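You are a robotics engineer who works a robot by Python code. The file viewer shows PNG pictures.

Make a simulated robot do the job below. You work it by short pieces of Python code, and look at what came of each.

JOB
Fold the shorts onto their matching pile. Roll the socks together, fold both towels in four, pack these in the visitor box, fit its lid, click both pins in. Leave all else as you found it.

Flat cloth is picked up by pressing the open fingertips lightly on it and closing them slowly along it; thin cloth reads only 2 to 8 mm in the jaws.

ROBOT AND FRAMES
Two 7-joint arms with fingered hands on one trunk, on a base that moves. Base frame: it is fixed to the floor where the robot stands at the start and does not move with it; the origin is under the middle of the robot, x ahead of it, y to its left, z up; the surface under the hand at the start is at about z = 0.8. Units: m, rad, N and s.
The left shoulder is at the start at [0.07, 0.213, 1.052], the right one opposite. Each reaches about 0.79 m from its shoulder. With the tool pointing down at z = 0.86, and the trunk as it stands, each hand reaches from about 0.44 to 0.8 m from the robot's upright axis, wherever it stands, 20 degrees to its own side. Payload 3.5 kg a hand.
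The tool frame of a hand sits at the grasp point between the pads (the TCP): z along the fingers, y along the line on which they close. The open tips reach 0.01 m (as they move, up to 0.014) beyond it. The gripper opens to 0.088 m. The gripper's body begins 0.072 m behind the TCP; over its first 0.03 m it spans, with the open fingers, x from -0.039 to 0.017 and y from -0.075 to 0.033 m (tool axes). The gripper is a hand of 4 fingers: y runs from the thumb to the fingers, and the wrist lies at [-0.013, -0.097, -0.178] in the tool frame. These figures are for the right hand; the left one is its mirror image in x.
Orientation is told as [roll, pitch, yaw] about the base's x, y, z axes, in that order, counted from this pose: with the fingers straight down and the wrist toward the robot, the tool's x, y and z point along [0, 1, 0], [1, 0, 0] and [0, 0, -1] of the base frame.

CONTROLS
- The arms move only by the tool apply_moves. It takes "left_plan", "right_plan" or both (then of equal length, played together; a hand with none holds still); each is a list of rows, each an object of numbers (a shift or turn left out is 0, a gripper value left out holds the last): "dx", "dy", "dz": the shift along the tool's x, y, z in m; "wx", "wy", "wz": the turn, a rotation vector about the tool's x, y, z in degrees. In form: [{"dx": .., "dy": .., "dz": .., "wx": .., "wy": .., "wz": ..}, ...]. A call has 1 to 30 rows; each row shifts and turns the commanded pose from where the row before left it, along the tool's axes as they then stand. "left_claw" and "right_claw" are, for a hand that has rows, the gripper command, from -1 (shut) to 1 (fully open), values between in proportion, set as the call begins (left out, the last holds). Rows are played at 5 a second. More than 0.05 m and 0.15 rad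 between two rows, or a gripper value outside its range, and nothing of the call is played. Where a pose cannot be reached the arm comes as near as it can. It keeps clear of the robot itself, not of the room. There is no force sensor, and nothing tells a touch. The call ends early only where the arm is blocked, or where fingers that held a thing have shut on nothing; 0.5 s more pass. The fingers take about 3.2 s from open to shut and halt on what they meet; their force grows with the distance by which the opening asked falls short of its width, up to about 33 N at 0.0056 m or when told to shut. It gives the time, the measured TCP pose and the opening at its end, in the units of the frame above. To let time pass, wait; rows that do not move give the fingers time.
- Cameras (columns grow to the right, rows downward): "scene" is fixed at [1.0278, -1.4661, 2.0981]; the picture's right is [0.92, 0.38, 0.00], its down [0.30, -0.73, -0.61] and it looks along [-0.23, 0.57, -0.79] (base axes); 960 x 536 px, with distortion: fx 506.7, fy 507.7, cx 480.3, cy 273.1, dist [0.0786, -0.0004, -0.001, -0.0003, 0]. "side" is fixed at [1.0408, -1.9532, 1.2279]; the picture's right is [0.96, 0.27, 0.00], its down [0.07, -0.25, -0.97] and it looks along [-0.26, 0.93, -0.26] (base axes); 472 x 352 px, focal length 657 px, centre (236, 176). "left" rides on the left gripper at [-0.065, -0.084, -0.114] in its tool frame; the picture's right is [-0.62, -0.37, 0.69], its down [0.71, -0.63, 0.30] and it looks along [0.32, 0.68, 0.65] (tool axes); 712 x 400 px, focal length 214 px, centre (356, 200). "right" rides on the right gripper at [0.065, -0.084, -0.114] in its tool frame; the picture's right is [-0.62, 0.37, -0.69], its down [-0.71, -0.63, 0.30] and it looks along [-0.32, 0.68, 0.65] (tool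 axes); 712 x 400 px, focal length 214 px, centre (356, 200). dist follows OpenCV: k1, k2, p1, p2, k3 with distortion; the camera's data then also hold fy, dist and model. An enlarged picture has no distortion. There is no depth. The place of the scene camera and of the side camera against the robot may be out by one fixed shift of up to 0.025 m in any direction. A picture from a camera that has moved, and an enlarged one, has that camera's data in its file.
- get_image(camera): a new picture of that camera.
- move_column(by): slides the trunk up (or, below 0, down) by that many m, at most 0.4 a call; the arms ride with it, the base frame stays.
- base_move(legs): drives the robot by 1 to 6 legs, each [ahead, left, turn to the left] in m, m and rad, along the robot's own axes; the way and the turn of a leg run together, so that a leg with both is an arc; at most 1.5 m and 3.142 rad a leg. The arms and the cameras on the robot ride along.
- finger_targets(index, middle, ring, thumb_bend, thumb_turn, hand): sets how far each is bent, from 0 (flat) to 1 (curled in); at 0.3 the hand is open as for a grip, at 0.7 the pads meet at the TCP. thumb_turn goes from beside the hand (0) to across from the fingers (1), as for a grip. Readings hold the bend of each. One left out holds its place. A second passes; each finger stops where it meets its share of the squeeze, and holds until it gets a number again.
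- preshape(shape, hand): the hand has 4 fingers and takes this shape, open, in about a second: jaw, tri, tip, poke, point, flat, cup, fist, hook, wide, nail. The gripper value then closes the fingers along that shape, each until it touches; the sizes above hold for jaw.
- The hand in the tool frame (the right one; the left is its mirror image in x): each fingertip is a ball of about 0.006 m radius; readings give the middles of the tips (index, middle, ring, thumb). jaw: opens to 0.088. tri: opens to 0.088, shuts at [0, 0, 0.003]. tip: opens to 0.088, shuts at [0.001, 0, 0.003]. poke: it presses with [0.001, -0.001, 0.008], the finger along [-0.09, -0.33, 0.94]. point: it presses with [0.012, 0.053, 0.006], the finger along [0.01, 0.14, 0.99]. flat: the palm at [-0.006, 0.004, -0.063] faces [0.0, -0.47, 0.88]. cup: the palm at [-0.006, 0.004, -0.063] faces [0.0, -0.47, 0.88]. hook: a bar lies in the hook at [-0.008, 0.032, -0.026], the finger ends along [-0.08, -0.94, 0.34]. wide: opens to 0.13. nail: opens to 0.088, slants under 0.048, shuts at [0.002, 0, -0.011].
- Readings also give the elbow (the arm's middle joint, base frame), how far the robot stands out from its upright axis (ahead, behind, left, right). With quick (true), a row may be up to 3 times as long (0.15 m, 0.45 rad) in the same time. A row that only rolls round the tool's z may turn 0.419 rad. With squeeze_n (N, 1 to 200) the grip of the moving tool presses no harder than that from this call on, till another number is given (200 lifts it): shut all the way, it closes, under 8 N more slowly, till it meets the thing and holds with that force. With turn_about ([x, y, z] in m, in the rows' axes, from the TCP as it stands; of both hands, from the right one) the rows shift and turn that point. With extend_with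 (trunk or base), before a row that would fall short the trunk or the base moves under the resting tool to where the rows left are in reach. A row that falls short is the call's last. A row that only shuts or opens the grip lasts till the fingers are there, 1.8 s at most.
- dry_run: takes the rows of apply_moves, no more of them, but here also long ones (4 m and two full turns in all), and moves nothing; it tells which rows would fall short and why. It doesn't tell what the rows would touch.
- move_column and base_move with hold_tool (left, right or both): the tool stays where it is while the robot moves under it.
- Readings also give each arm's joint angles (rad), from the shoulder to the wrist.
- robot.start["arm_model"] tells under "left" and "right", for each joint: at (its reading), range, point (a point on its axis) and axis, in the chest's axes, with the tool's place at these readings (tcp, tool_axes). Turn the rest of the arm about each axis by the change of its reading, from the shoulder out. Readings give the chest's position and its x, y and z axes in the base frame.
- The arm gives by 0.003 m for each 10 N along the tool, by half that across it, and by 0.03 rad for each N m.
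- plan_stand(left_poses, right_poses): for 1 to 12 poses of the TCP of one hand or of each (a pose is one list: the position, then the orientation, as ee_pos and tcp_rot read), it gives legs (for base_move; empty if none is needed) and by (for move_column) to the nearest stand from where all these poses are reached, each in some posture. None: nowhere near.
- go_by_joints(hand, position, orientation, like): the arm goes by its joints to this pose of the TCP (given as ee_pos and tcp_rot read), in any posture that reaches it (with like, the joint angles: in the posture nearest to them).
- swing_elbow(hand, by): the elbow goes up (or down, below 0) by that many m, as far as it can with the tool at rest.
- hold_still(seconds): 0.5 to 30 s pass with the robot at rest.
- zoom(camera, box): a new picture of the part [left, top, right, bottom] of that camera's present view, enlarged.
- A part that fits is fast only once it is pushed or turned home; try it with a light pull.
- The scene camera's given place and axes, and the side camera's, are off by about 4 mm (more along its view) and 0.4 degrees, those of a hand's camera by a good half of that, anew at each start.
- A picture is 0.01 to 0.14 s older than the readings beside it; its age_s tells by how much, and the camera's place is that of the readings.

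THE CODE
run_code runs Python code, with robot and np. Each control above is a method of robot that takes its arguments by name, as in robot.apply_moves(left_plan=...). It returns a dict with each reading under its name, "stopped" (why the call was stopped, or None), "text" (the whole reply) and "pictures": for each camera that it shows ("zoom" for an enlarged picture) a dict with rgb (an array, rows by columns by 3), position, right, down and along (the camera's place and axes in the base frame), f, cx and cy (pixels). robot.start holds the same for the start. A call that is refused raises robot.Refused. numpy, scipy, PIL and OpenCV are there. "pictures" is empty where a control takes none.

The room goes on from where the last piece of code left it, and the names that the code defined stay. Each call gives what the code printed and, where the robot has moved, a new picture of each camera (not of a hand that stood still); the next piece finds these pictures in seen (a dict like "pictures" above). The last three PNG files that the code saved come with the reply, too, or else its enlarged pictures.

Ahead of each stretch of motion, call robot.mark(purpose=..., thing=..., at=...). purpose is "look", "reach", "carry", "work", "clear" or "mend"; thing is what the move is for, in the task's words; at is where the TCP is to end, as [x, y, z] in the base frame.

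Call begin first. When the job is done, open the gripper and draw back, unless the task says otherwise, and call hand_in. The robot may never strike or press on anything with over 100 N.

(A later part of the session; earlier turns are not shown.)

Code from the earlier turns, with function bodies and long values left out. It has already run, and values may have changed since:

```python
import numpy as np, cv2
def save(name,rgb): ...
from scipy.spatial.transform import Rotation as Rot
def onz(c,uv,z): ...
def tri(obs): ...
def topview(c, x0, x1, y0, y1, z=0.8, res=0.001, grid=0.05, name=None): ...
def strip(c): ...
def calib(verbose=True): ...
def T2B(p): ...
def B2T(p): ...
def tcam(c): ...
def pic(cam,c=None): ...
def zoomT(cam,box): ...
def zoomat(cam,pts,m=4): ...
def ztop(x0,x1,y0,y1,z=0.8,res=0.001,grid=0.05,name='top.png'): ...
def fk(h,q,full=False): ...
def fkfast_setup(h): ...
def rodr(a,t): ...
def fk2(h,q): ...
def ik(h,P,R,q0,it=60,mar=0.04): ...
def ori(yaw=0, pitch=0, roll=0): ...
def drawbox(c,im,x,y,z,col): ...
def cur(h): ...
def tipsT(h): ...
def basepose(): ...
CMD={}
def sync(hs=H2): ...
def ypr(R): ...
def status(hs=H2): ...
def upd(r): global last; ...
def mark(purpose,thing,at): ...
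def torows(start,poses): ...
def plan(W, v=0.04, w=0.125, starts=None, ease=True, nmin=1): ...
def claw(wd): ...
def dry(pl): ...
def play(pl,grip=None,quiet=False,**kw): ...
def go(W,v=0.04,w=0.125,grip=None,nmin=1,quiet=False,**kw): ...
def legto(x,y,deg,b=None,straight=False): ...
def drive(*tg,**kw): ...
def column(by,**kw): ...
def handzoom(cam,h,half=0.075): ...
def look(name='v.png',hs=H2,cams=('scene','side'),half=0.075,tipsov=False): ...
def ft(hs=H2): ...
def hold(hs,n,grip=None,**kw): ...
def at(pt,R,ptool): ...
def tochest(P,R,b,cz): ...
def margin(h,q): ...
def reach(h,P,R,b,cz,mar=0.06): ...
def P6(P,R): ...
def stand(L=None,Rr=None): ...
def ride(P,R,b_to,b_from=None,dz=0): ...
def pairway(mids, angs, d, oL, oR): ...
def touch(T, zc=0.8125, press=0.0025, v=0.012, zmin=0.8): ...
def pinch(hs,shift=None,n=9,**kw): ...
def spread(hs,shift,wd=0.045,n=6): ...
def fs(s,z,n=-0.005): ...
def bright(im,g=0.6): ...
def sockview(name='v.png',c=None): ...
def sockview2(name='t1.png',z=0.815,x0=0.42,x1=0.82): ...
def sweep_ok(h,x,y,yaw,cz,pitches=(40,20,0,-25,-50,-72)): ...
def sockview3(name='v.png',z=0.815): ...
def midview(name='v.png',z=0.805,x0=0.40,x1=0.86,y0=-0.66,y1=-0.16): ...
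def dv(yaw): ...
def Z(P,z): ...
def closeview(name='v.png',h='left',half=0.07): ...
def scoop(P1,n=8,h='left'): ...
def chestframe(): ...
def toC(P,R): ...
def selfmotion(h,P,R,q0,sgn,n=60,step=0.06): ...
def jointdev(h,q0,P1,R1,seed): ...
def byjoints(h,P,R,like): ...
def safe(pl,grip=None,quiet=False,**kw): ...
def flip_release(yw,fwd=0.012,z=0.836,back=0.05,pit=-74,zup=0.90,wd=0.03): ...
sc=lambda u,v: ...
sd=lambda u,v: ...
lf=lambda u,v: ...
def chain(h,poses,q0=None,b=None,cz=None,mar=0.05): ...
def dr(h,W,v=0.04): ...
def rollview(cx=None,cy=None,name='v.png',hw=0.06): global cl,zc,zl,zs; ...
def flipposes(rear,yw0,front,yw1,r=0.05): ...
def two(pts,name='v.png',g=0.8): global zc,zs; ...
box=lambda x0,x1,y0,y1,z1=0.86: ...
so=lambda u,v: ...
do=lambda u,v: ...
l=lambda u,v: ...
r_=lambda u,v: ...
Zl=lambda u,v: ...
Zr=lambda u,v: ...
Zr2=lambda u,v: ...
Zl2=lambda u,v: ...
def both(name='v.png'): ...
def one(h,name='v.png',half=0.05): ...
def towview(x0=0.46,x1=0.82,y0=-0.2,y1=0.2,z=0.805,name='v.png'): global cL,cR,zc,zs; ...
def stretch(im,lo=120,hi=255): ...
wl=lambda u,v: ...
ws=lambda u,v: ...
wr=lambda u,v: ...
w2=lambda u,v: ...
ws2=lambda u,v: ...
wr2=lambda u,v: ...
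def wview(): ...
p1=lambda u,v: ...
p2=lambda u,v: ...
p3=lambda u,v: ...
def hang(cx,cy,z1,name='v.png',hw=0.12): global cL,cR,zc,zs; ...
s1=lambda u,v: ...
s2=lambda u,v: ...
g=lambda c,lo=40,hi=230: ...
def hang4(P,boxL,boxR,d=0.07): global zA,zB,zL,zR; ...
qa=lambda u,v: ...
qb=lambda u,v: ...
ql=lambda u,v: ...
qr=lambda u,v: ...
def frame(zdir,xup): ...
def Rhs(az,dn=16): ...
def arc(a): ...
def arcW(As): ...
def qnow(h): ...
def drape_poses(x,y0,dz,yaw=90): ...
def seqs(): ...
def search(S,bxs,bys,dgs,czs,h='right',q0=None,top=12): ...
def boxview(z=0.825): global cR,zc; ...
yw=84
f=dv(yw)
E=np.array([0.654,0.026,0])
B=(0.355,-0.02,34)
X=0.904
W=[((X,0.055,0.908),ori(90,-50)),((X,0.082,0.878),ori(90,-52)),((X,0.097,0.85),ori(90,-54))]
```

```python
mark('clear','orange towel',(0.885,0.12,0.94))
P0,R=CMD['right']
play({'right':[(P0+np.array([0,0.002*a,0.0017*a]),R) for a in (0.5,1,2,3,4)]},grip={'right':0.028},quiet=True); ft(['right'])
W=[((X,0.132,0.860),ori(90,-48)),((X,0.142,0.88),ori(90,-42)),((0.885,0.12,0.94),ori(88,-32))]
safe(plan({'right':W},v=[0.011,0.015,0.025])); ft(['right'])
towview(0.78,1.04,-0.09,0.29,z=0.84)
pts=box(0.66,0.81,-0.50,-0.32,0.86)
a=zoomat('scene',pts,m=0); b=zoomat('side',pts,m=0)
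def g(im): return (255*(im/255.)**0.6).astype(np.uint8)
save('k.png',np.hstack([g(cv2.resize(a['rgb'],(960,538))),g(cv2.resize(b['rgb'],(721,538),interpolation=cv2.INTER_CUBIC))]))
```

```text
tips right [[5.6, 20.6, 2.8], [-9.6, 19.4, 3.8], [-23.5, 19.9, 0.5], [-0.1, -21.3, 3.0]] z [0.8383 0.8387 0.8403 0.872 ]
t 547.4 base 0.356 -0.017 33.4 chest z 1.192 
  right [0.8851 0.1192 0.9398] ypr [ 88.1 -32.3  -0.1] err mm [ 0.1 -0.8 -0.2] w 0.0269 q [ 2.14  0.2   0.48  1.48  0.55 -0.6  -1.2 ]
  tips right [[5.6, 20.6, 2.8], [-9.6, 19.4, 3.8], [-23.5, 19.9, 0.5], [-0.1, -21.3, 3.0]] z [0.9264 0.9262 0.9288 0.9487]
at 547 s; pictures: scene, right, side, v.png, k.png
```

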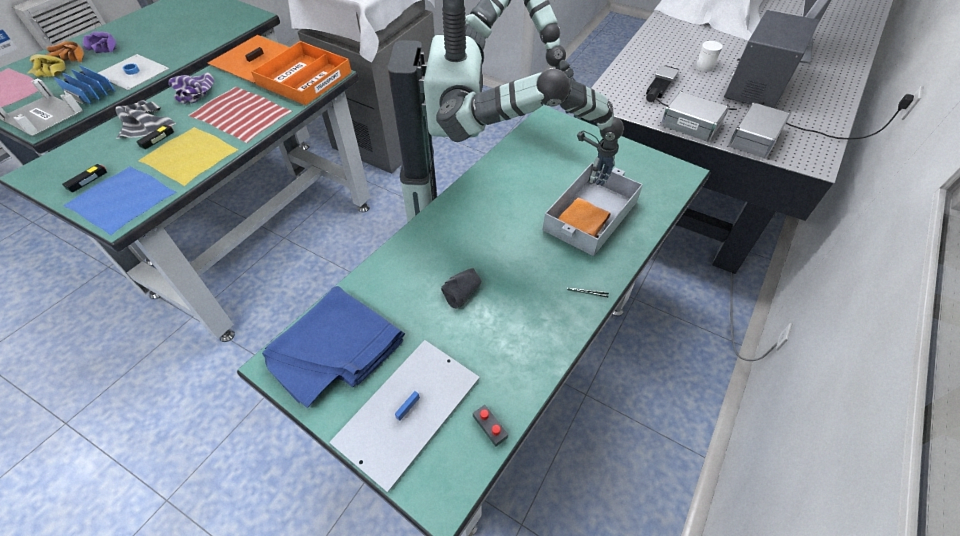

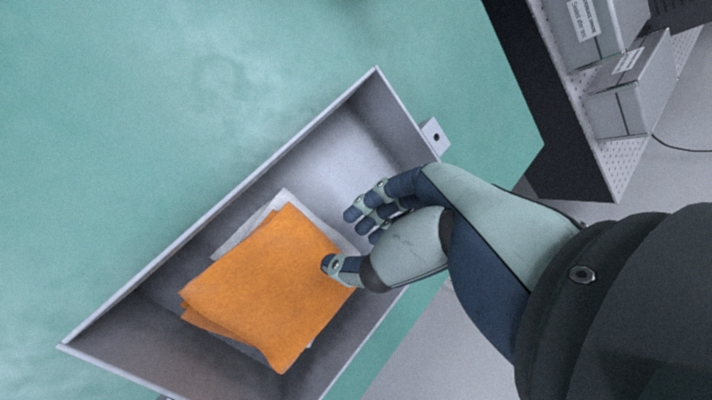

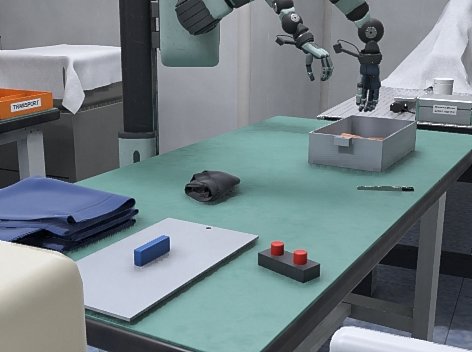

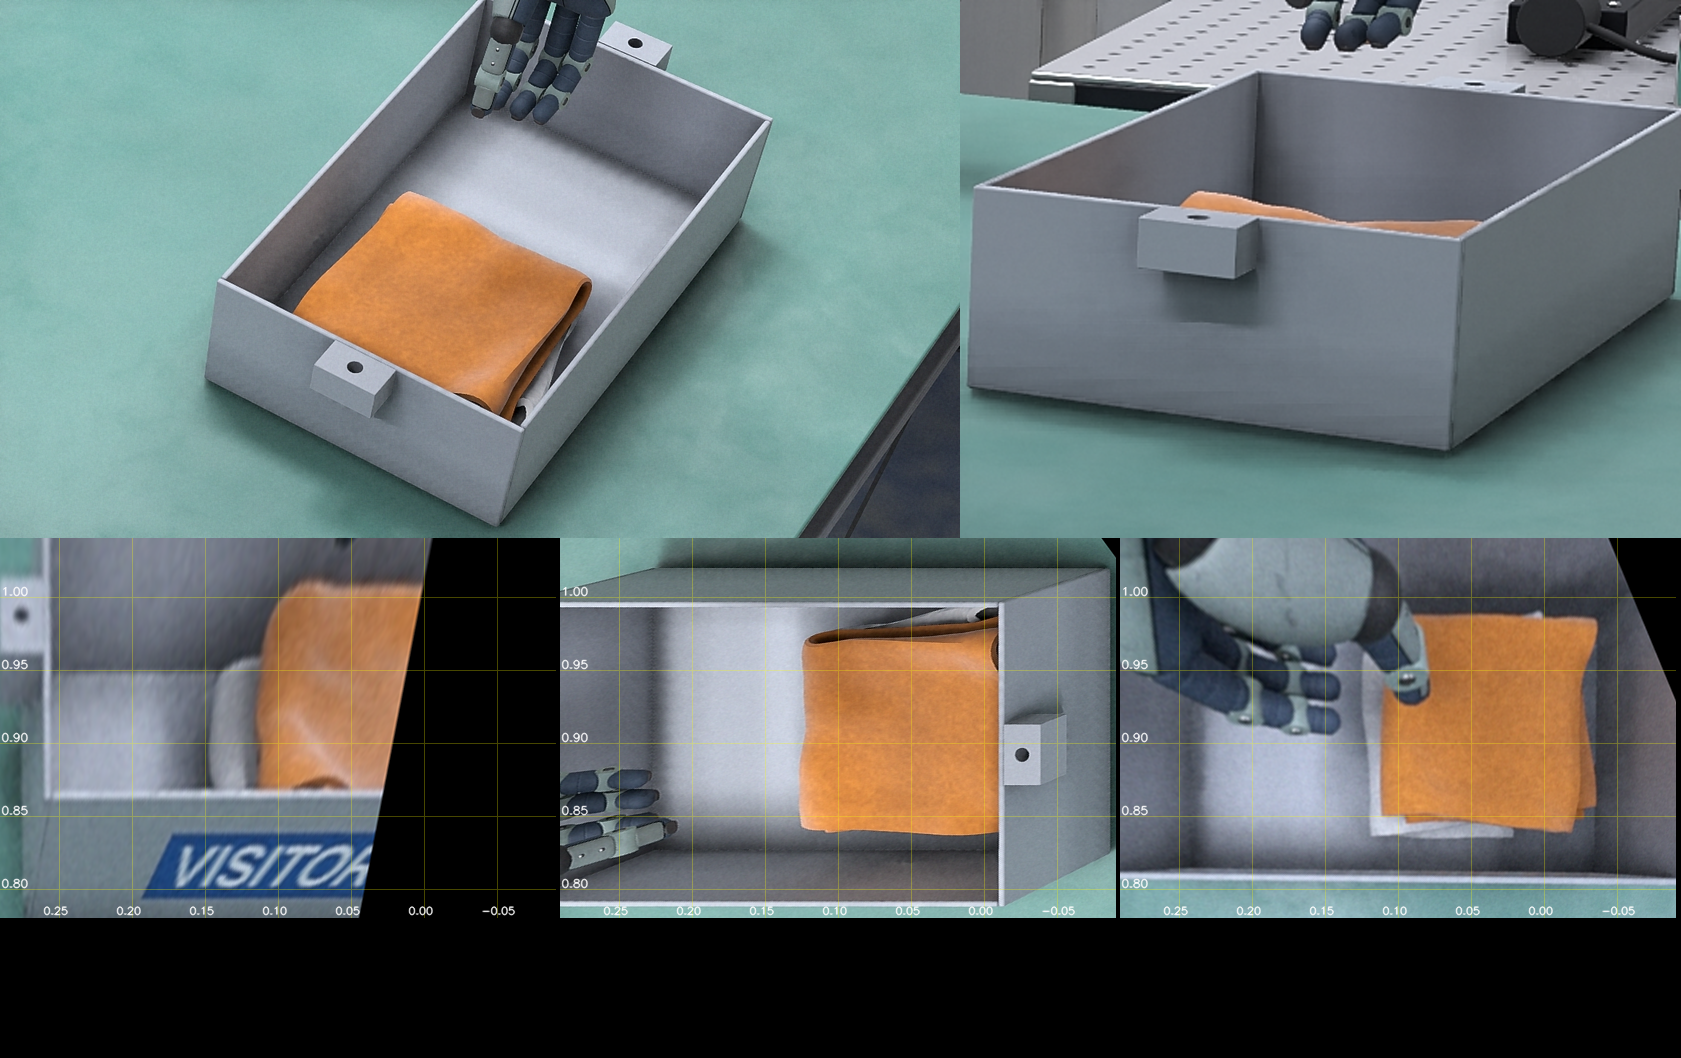

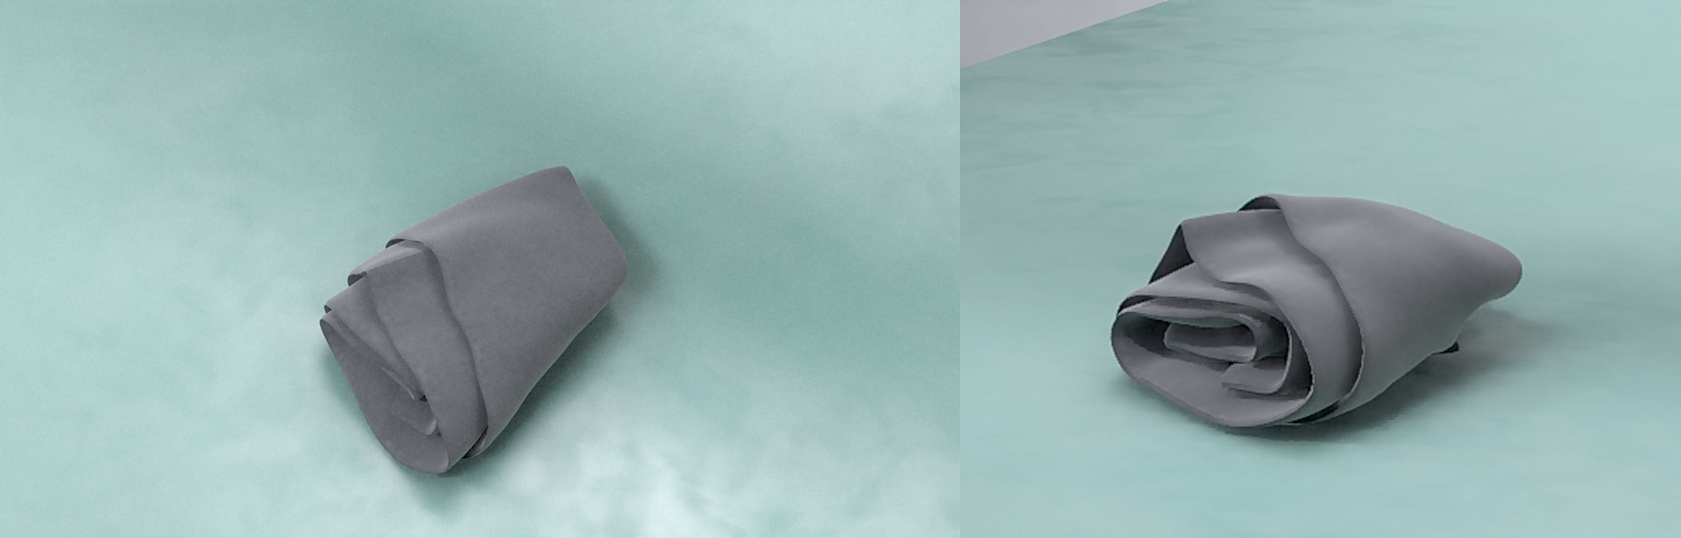

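```python
zc,zs=a,b
for p,q in [((321,322),(1113,335)),((440,474),(1290,420)),((387,243),(1240,210)),((627,266),(1521,268)),((349,277),(1183,222)),((420,398),(1250,358))]:
    print(tri([s1(*p),s2(*q)]))
print(onz(*s2(1456,350),0.803))
save('t.png',np.hstack([g(topview(a,0.66,0.82,-0.52,-0.31,z=z,res=0.0004,grid=0.02)) for z in (0.825,0.845)]))
for yp in (0,15,30):
  S=[(np.array([0.85,-0.05,0.96]),ori(60,-20)),(np.array([0.78,-0.28,0.94]),ori(20,-5)),(np.array([0.735,-0.415,0.89]),ori(-10,0)),(np.array([0.735,-0.415,0.812]),ori(-10,0)),(np.array([0.76,-0.35,0.95]),ori(-10,0)),(np.array([0.85,-0.1,0.98]),ori(yp,0)),(np.array([0.93,0.19,0.96]),ori(yp,0)),(np.array([0.88,0.19,0.82]),ori(yp,0))]
  print(yp)
  for q,e in chain('right',S,qnow('right')): print(q.round(2),round(e,4))
```

```text
(array([ 0.68982644, -0.46602877,  0.81387171]), [np.float64(0.00010609306849638847), np.float64(0.00010609306849626666)])
(array([ 0.77258353, -0.49405524,  0.80742933]), [np.float64(0.0013691279570763164), np.float64(0.0013691279570764846)])
(array([ 0.70999892, -0.43573712,  0.84996306]), [np.float64(0.005687659622992548), np.float64(0.005687659622992365)])
(array([ 0.78044373, -0.37430882,  0.8261581 ]), [np.float64(0.00010762533370154176), np.float64(0.00010762533370157474)])
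(array([ 0.70733246, -0.46001408,  0.85107947]), [np.float64(0.0038565577687476697), np.float64(0.003856557768747504)])
(array([ 0.74691401, -0.47462382,  0.81729025]), [np.float64(0.0017655051463204322), np.float64(0.0017655051463204864)])
[ 0.76906237 -0.39446038  0.803     ]
0
[ 2.61  0.87  0.24  2.15  0.66 -0.14 -1.03] 0.0
[ 2.92  0.64 -1.44  2.46 -0.68  0.15 -1.26] 0.0001
[ 2.92  1.02 -1.9   2.23 -1.07  0.34 -1.14] 0.0
[ 2.92  1.28 -1.81  2.05 -1.04  0.48 -1.15] 0.0
[ 2.31  0.74 -1.66  2.46 -1.42  0.35 -1.  ] 0.0055
[ 2.38 -0.35 -0.79  2.46 -0.58  0.39  0.28] 0.0142
[ 2.25 -0.35  0.08  1.57  0.36 -0.23  0.78] 0.0
[ 1.89 -0.35  0.2   1.5   0.6   0.04  0.86] 0.0
15
[ 2.61  0.87  0.24  2.15  0.66 -0.14 -1.03] 0.0
[ 2.92  0.64 -1.44  2.46 -0.68  0.15 -1.26] 0.0001
[ 2.92  1.02 -1.9   2.23 -1.07  0.34 -1.14] 0.0
[ 2.92  1.28 -1.81  2.05 -1.04  0.48 -1.15] 0.0
[ 2.31  0.74 -1.66  2.46 -1.42  0.35 -1.  ] 0.0055
[ 2.03 -0.35 -1.27  2.46 -1.29  0.42 -0.21] 0.0106
[ 2.28 -0.35 -0.03  1.65  0.12 -0.07  0.6 ] 0.0
[ 1.93 -0.35  0.1   1.6   0.38  0.2   0.67] 0.0
30
[ 2.61  0.87  0.24  2.15  0.66 -0.14 -1.03] 0.0
[ 2.92  0.64 -1.44  2.46 -0.68  0.15 -1.26] 0.0001
[ 2.92  1.02 -1.9   2.23 -1.07  0.34 -1.14] 0.0
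[ 2.92  1.28 -1.81  2.05 -1.04  0.48 -1.15] 0.0
[ 2.31  0.74 -1.66  2.46 -1.42  0.35 -1.  ] 0.0055
[ 2.09 -0.18 -1.24  2.46 -1.42  0.37 -0.65] 0.0012
[ 2.28 -0.35 -0.16  1.68 -0.15  0.03  0.38] 0.0001
[ 1.95 -0.35 -0.03  1.65  0.11  0.32  0.43] 0.0
at 547 s; pictures: t.png
```

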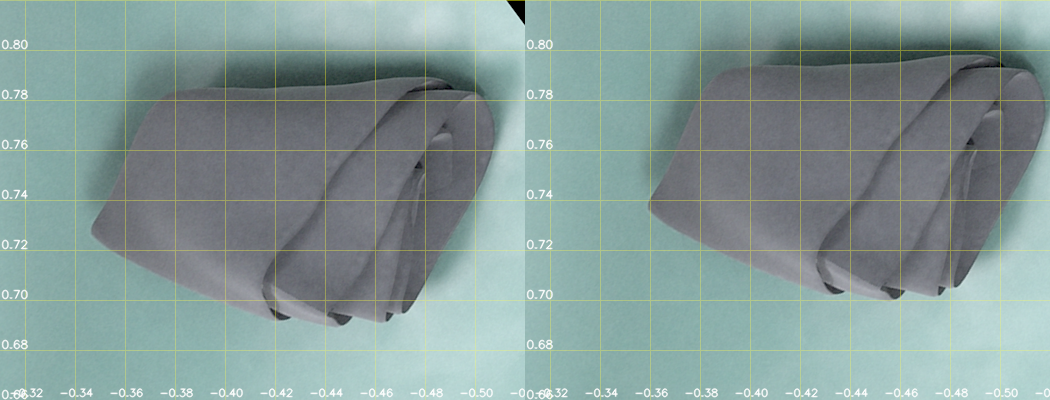

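```python
B=(0.32,-0.08,-8)
C=np.array([0.741,-0.426,0]); R=ori(-10,0)
Pr,Rr=CMD['right']
bb=basepose(); p,r=tochest(Pr,Rr,(bb[0],bb[1],np.degrees(bb[2])),0); Rb=Rot.from_euler('z',B[2],degrees=True).as_matrix()
P0=Rb@p+[B[0],B[1],0]; R0_=Rb@r; print(P0,ypr(R0_))
S=[(P0,R0_),(np.array([0.775,-0.385,0.93]),ori(15,-14)),(Z(C,0.89),R),(Z(C,0.812),R),(Z(C,0.96),R)]
for q,e in chain('right',S,qnow('right'),B): print(q.round(2),round(e,4))
mark('reach','socks',Z(C,0.813))
drive(B)
r=upd(robot.preshape(shape='wide',hand='right')); sync()
pl=plan({'right':[((0.772,-0.39,0.93),ori(12,-12)),(Z(C,0.885),R)]},v=0.03)
safe(pl); ft(['right'])
cR=pic('right'); save('t.png',np.hstack([g(topview(cR,0.66,0.82,-0.52,-0.31,z=z,res=0.0004,grid=0.02)) for z in (0.825,)]+[cv2.resize(g(cR['rgb']),(712,400))]))
```

```text
[ 0.80750766 -0.32763886  0.94      ] [ 46.55249234 -32.          -0.        ]
[ 2.13  0.2   0.48  1.46  0.54 -0.61 -1.2 ] 0.0001
[ 2.24  0.66  0.48  1.86  0.51 -0.08 -0.87] 0.0001
[ 2.2   0.89  0.39  2.12  0.46  0.53 -0.63] 0.0001
[ 1.9   0.84  0.41  1.98  0.22  0.62 -0.74] 0.0003
[ 2.45  0.92  0.42  2.2   0.67  0.38 -0.53] 0.0003
t 550.1 base 0.323 -0.085 -6.7 chest z 1.192 
  left [0.7943 0.0142 0.9766] ypr [-46.5   4.9  -0.1] err mm [0. 0. 0.] w 0.0288 q [ 2.44  0.7   0.36  2.22  0.14  0.17 -1.04]
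  right [ 0.815  -0.3208  0.9404] ypr [ 47.9 -31.8  -0.1] err mm [0. 0. 0.] w 0.0269 q [ 2.14  0.21  0.49  1.49  0.55 -0.59 -1.2 ]
t 554.4 base 0.323 -0.085 -6.7 chest z 1.193 
  right [ 0.7411 -0.4247  0.8848] ypr [-9.9 -0.   0. ] err mm [ 0.1  1.3 -0.2] w 0.1296 q [ 2.23  0.9   0.34  2.17  0.44  0.58 -0.61]
  tips right [[6.0, 70.6, -12.6], [-10.1, 70.7, -11.0], [-23.3, 70.8, -14.9], [0.9, -70.5, -12.8]] z [0.8974 0.8958 0.8997 0.8976]
at 554 s; pictures: scene, right, left, side, t.png
```

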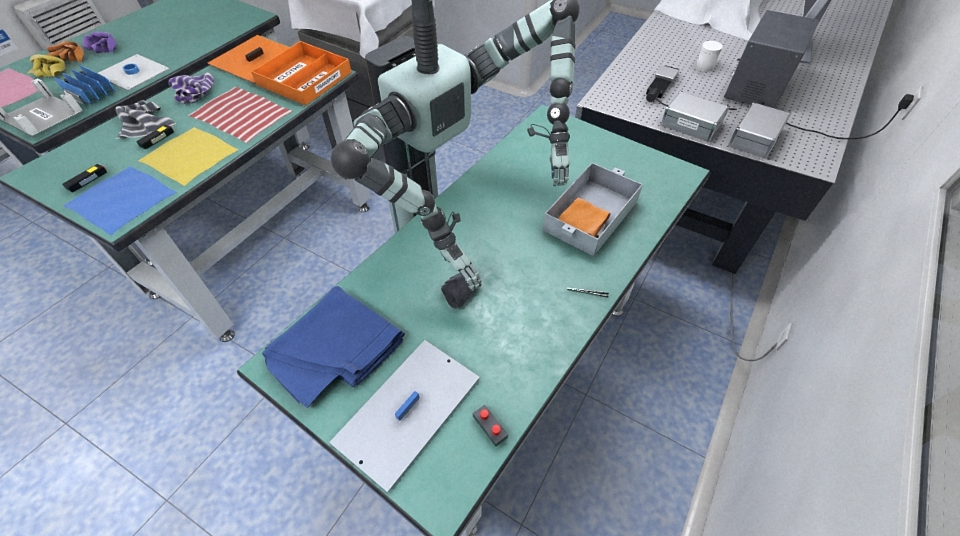

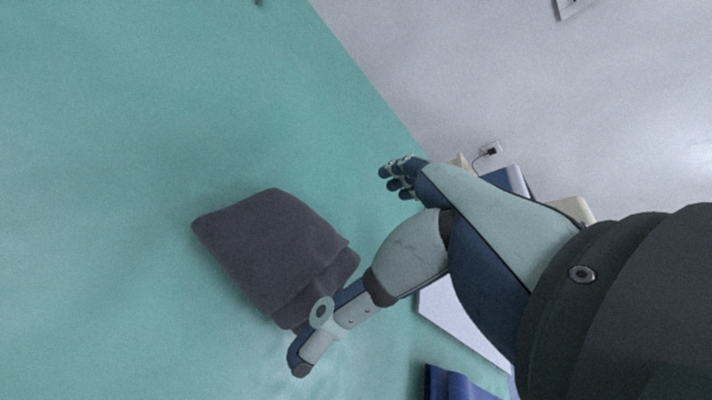

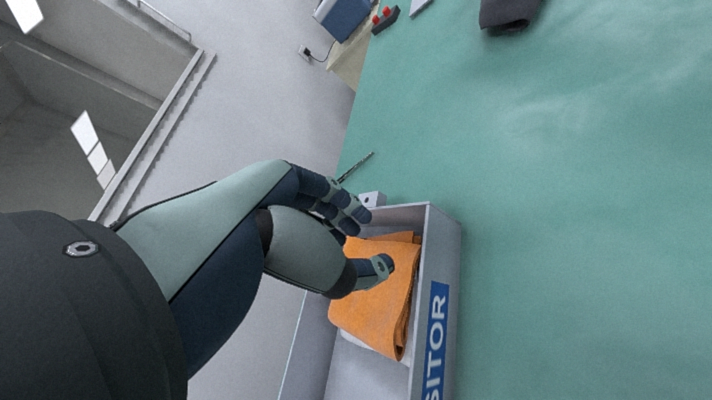

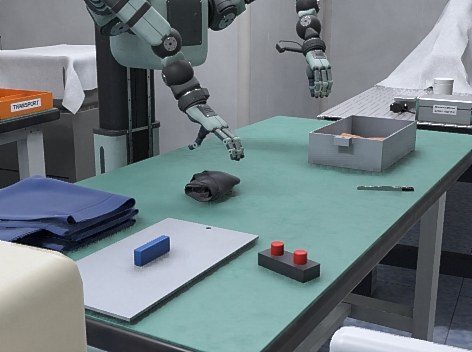

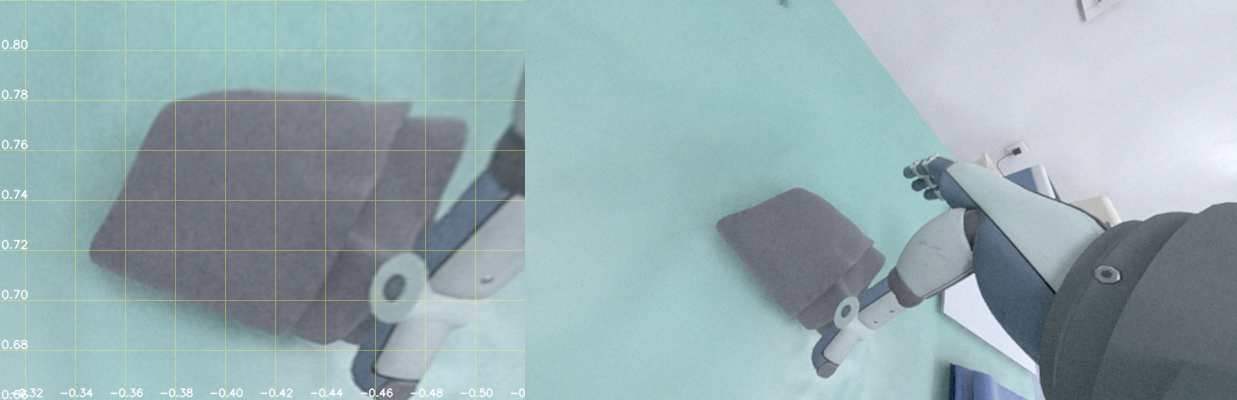

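```python
def claw_w(w,full): return float(np.clip(2*w/full-1,-1,1))
def playc(pl,c,**kw):
    h=list(pl)[0]; return play(pl,**{h+'_claw':c},**kw)
C=np.array([0.735,-0.418,0])
mark('reach','socks',Z(C,0.8135))
safe(plan({'right':[(Z(C,0.85),R),(Z(C,0.8135),R)]},v=0.018),quiet=True,right_claw=claw_w(0.115,0.13)); ft(['right'])
playc({'right':[CMD['right']]*10},claw_w(0.045,0.13)); ft(['right'])
def sockview(c=None,name='k.png'):
    global zc,zs
    P=cur('right')[0] if c is None else c
    pts=[[P[0]+dx,P[1]+dy,P[2]+dz] for dx in(-0.08,0.08) for dy in (-0.08,0.08) for dz in(-0.05,0.08)]
    zc=zoomat('scene',pts,m=0); zs=zoomat('side',pts,m=0)
    save(name,np.hstack([g(cv2.resize(zc['rgb'],(960,538))),g(cv2.resize(zs['rgb'],(721,538),interpolation=cv2.INTER_CUBIC))]))
    save('h.png',g(zoomT('right',[200,90,520,330])['rgb']))
sockview()
```

```text
tips right [[5.1, 63.5, -6.2], [-9.5, 64.2, -5.6], [-23.0, 64.1, -8.3], [0.7, -63.0, -6.1]] z [0.8198 0.8192 0.822  0.8197]
t 559.9 base 0.323 -0.085 -6.7 chest z 1.193 
  right [ 0.7356 -0.4165  0.8139] ypr [-9.9 -0.  -0.2] err mm [0.6 1.5 0.4] w 0.0185 q [ 1.94  0.83  0.35  2.06  0.22  0.7  -0.7 ]
  tips right [[5.0, 14.0, 5.1], [-8.5, 13.3, 2.3], [-22.8, 9.8, 0.8], [-0.6, -17.1, 1.3]] z [0.8088 0.8116 0.8132 0.8126]
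at 561 s; pictures: scene, right, side, k.png, h.png
```

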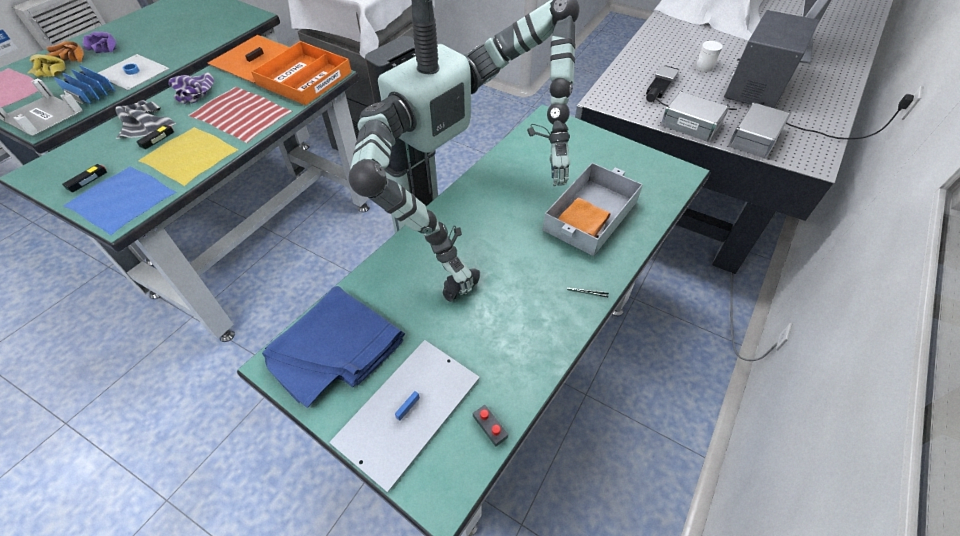

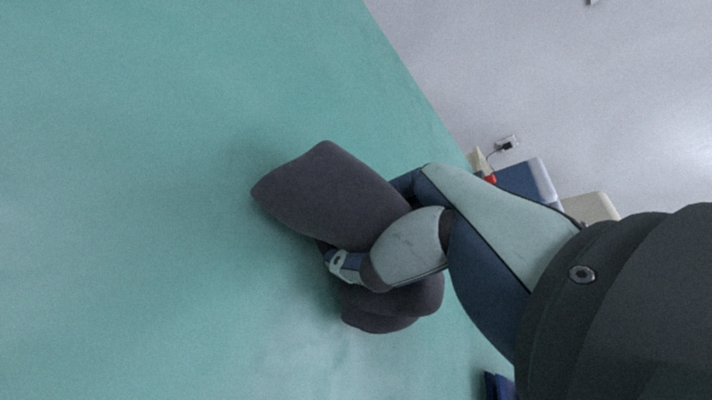

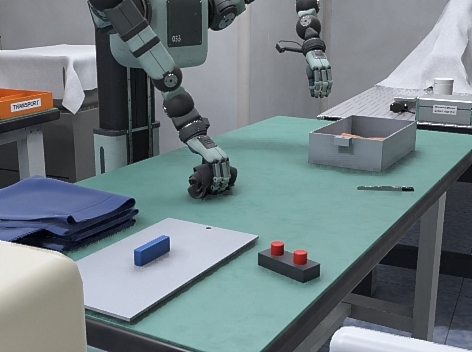

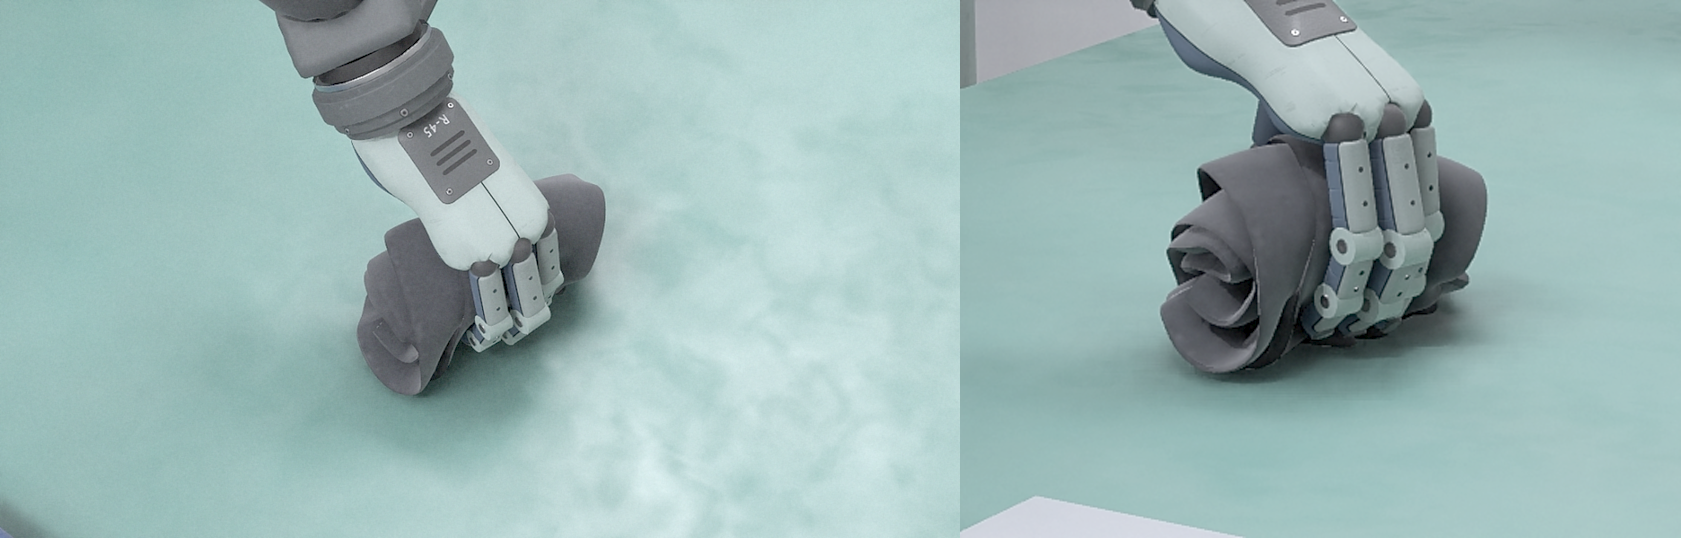

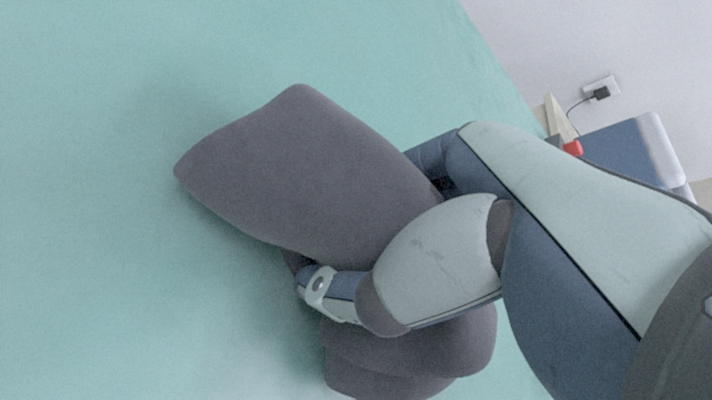

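```python
mark('carry','socks',(0.745,-0.40,0.89))
safe(plan({'right':[((0.735,-0.417,0.85),R),((0.745,-0.40,0.89),R)]},v=0.018)); ft(['right'])
sockview()
```

```text
t 562.6 base 0.323 -0.085 -6.7 chest z 1.193 
  right [ 0.7455 -0.399   0.89  ] ypr [-10.    0.1  -0.1] err mm [0.5 1.  0. ] w 0.0183 q [ 2.2   0.8   0.4   2.19  0.5   0.6  -0.47]
  tips right [[5.0, 14.0, 5.1], [-8.5, 13.3, 2.3], [-22.8, 9.8, 0.8], [0.5, -18.1, 1.9]] z [0.8849 0.8877 0.8893 0.8881]
at 563 s; pictures: scene, right, side, k.png, h.png
```

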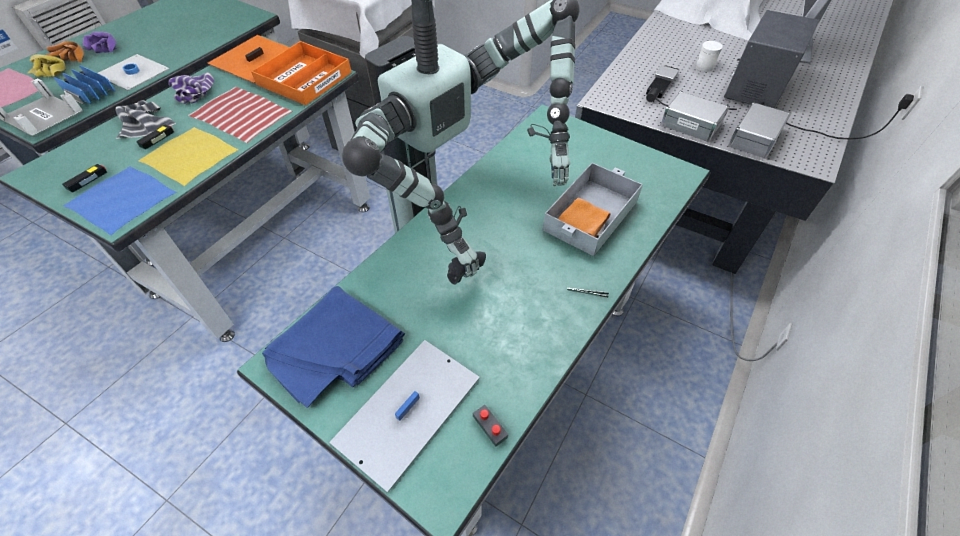

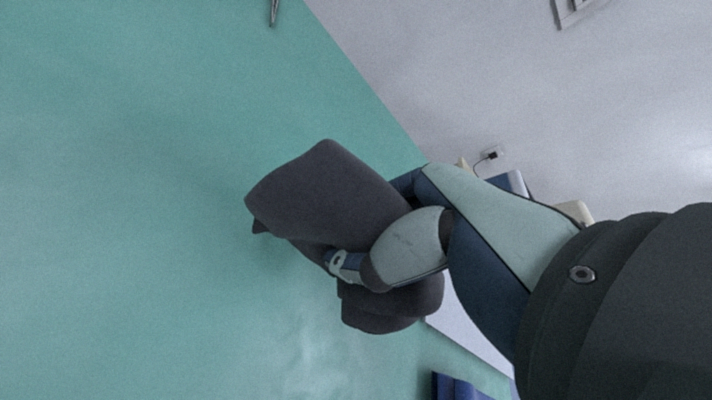

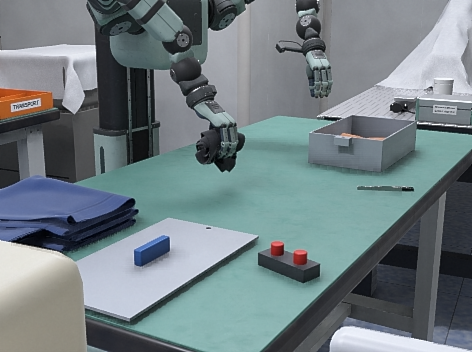

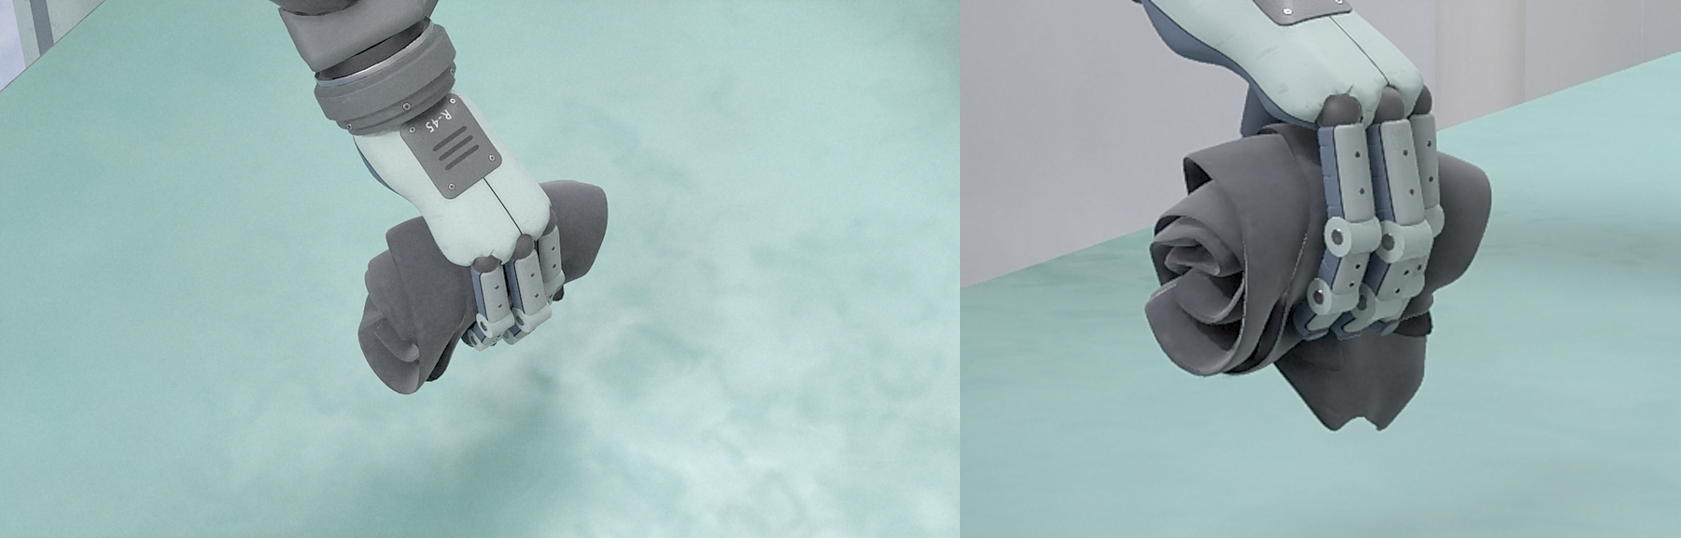

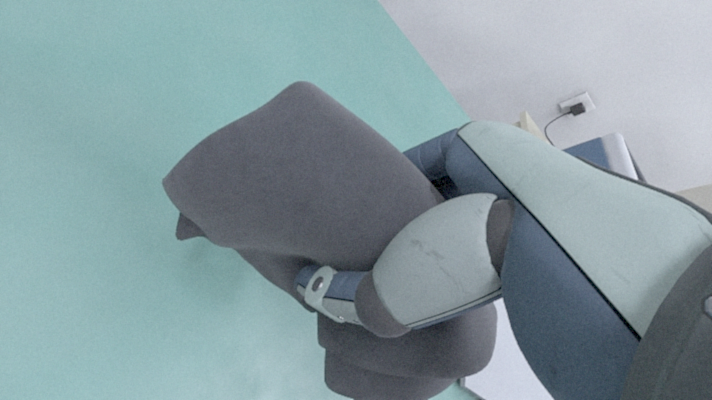

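```python
sync(); status()
print(tri([(zs,((1340-960)*472/721,428*352/538)),(pic('right'),(253,232))]))
B=(0.35,-0.02,35)
Rp=ori(80,0); Pp=np.array([0.905,0.208,0.935])
S=[(np.array([0.87,0.04,0.955]),ori(42,0)),(Pp,Rp),(np.array([0.905,0.21,0.85]),Rp),(np.array([0.905,0.18,0.82]),Rp)]
for q,e in chain('right',S,qnow('right'),B): print(q.round(2),round(e,4))
mark('carry','socks',(0.905,0.18,0.82))
ok=safe(plan({'right':[((0.755,-0.38,0.93),ori(-3,0)),((0.77,-0.35,0.957),ori(8,0))]},v=0.025))
if ok:
    drive(B)
    safe(plan({'right':[((0.895,0.15,0.955),ori(68,0)),(Pp,Rp)]},v=0.025,w=0.11)); ft(['right'])
    two(box(0.80,1.01,0.05,0.29,1.0))
    save('h.png',cv2.resize(g(pic('right')['rgb']),(1424,800)))
```

```text
t 562.6 base 0.323 -0.085 -6.7 chest z 1.193 
  left [0.7946 0.0137 0.9764] ypr [-46.5   4.9  -0.1] err mm [0. 0. 0.] w 0.0288 q [ 2.44  0.7   0.36  2.22  0.14  0.17 -1.04]
  right [ 0.7455 -0.399   0.89  ] ypr [-10.    0.1  -0.1] err mm [0. 0. 0.] w 0.0183 q [ 2.2   0.8   0.4   2.19  0.5   0.6  -0.47]
(array([ 0.73128325, -0.35780268,  0.83630584]), [np.float64(0.004887717664018727), np.float64(0.004887717664018546)])
[ 2.42  0.85  0.4   2.22  0.54  0.37 -0.62] 0.0002
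[ 2.01  0.47  0.62  1.52  0.21 -0.2  -1.13] 0.0
[ 1.79  0.42  0.61  1.4   0.1  -0.13 -1.19] 0.0002
[ 1.74  0.48  0.57  1.42  0.04 -0.09 -1.25] 0.0
t 564.2 base 0.323 -0.085 -6.7 chest z 1.193 
  right [ 0.7696 -0.3498  0.9574] ypr [ 8.3 -0.   0. ] err mm [-0.4  0.2  0.4] w 0.0182 q [ 2.37  0.76  0.47  2.18  0.48  0.32 -0.67]
t 573.8 base 0.349 -0.018 35.1 chest z 1.193 
  left [0.6364 0.3689 0.977 ] ypr [-4.8  4.9  0. ] err mm [0. 0. 0.] w 0.0288 q [ 2.44  0.7   0.36  2.22  0.14  0.17 -1.05]
  right [0.8598 0.0804 0.9575] ypr [49.9 -0.   0.1] err mm [0. 0. 0.] w 0.0181 q [ 2.37  0.76  0.47  2.18  0.48  0.32 -0.67]
t 575.8 base 0.349 -0.018 35.1 chest z 1.193 
  right [0.9049 0.2092 0.9347] ypr [80.  -0.2 -0. ] err mm [-0.1  1.2 -0.3] w 0.0181 q [ 2.04  0.46  0.58  1.55  0.18 -0.19 -1.1 ]
  tips right [[5.0, 14.0, 5.1], [-7.7, 12.6, 2.8], [-23.9, 7.7, 1.9], [0.0, -17.3, 1.7]] z [0.9296 0.9319 0.9328 0.9331]
at 576 s; pictures: scene, right, left, side, v.png, h.png
```

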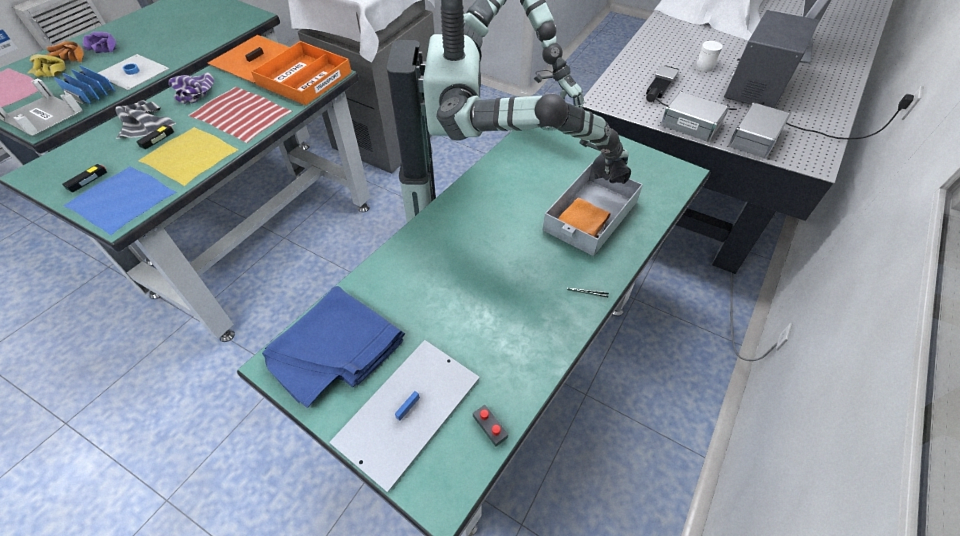

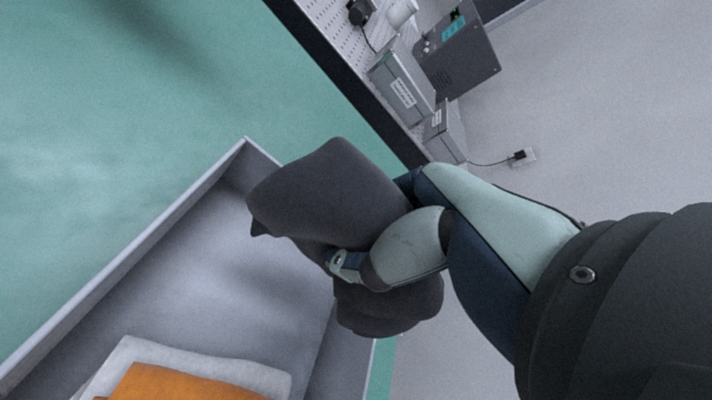

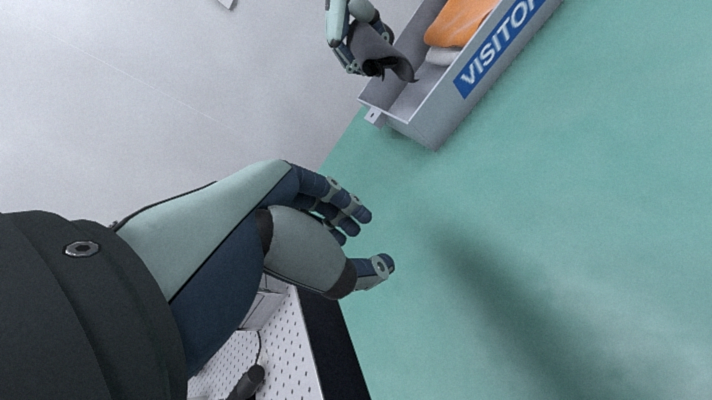

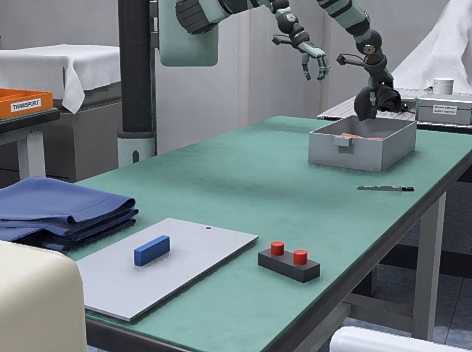

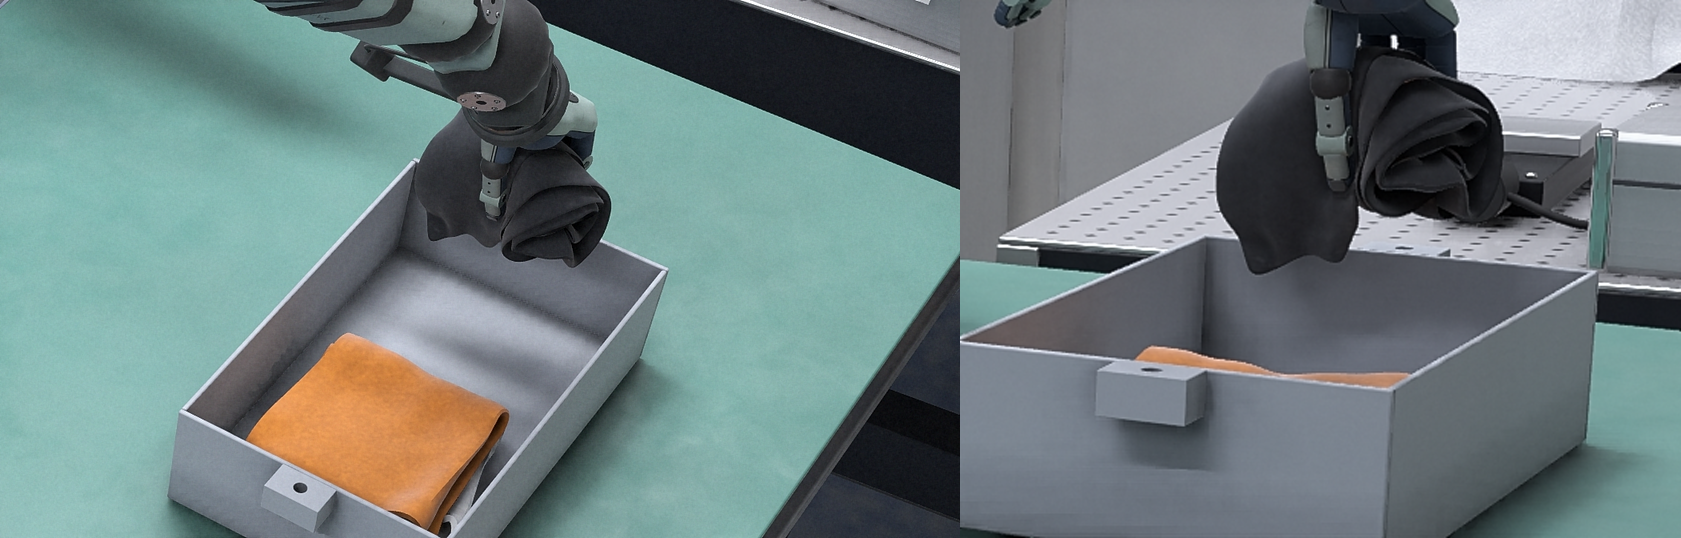

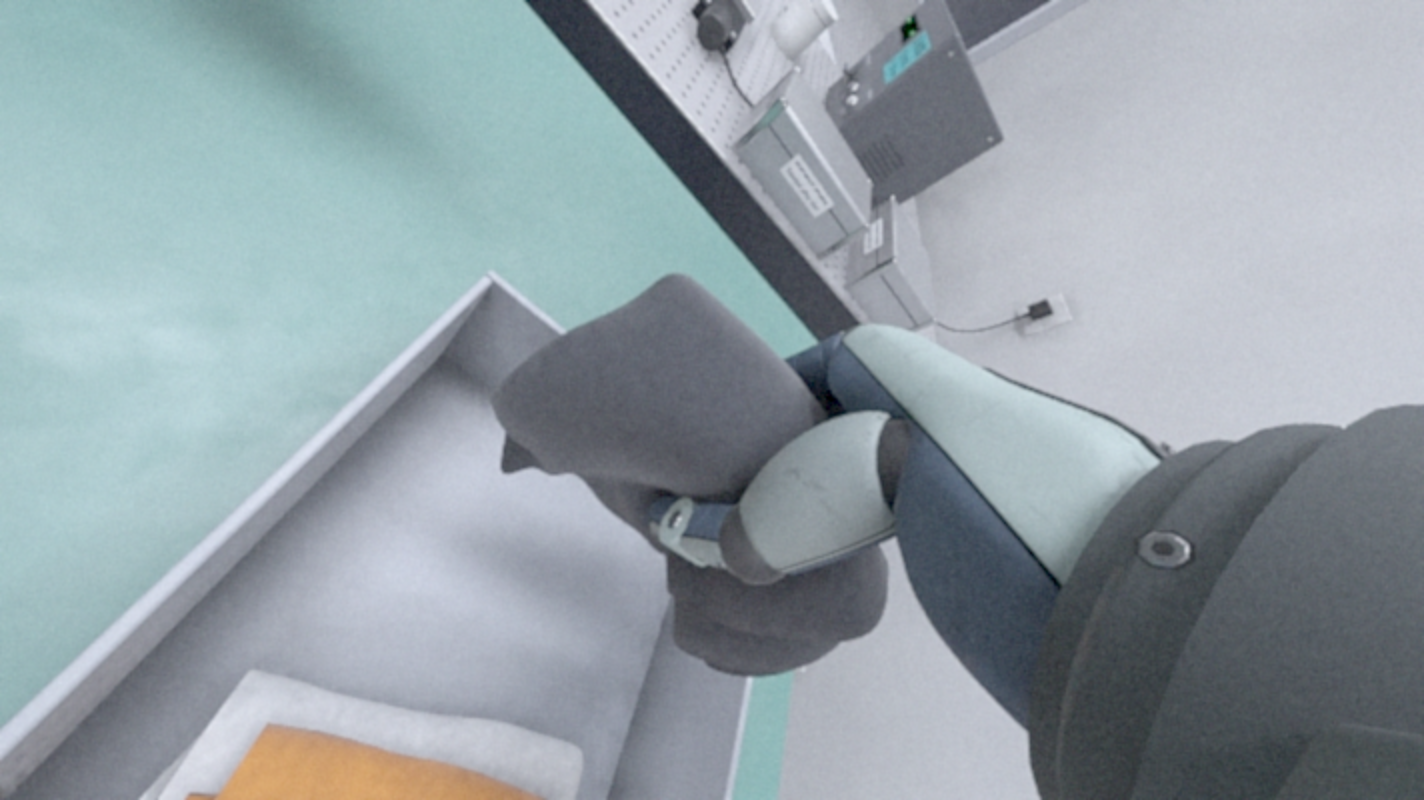

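```python
for p,q in [((437,240),(1258,272)),((487,247),(1335,262)),((575,265),(1470,222)),((505,250),(1365,200)),((610,205),(1502,150))]:
    print(tri([s1(*p),s2(*q)]))
zl=zoomT('left',[300,0,480,135]); save('l.png',g(zl['rgb']))
print(tri([(pic('left'),(415,81)),s1(437,240)]))
```

```text
(array([0.86199201, 0.20239712, 0.88130863]), [np.float64(0.0010548031898335159), np.float64(0.001054803189833502)])
(array([0.89737227, 0.20867286, 0.88868711]), [np.float64(0.00031930006282638484), np.float64(0.00031930006282637665)])
(array([0.96475631, 0.197237  , 0.91593501]), [np.float64(1.89937946672643e-05), np.float64(1.8993794667421398e-05)])
(array([0.92257924, 0.17052353, 0.92638901]), [np.float64(0.0006467433334489204), np.float64(0.0006467433334489438)])
(array([0.96705655, 0.23193014, 0.94571314]), [np.float64(0.0007067335818664519), np.float64(0.0007067335818663351)])
(array([0.86309641, 0.20425317, 0.88084975]), [np.float64(0.0008381055634812739), np.float64(0.00083810556348161)])
at 576 s; pictures: l.png
```

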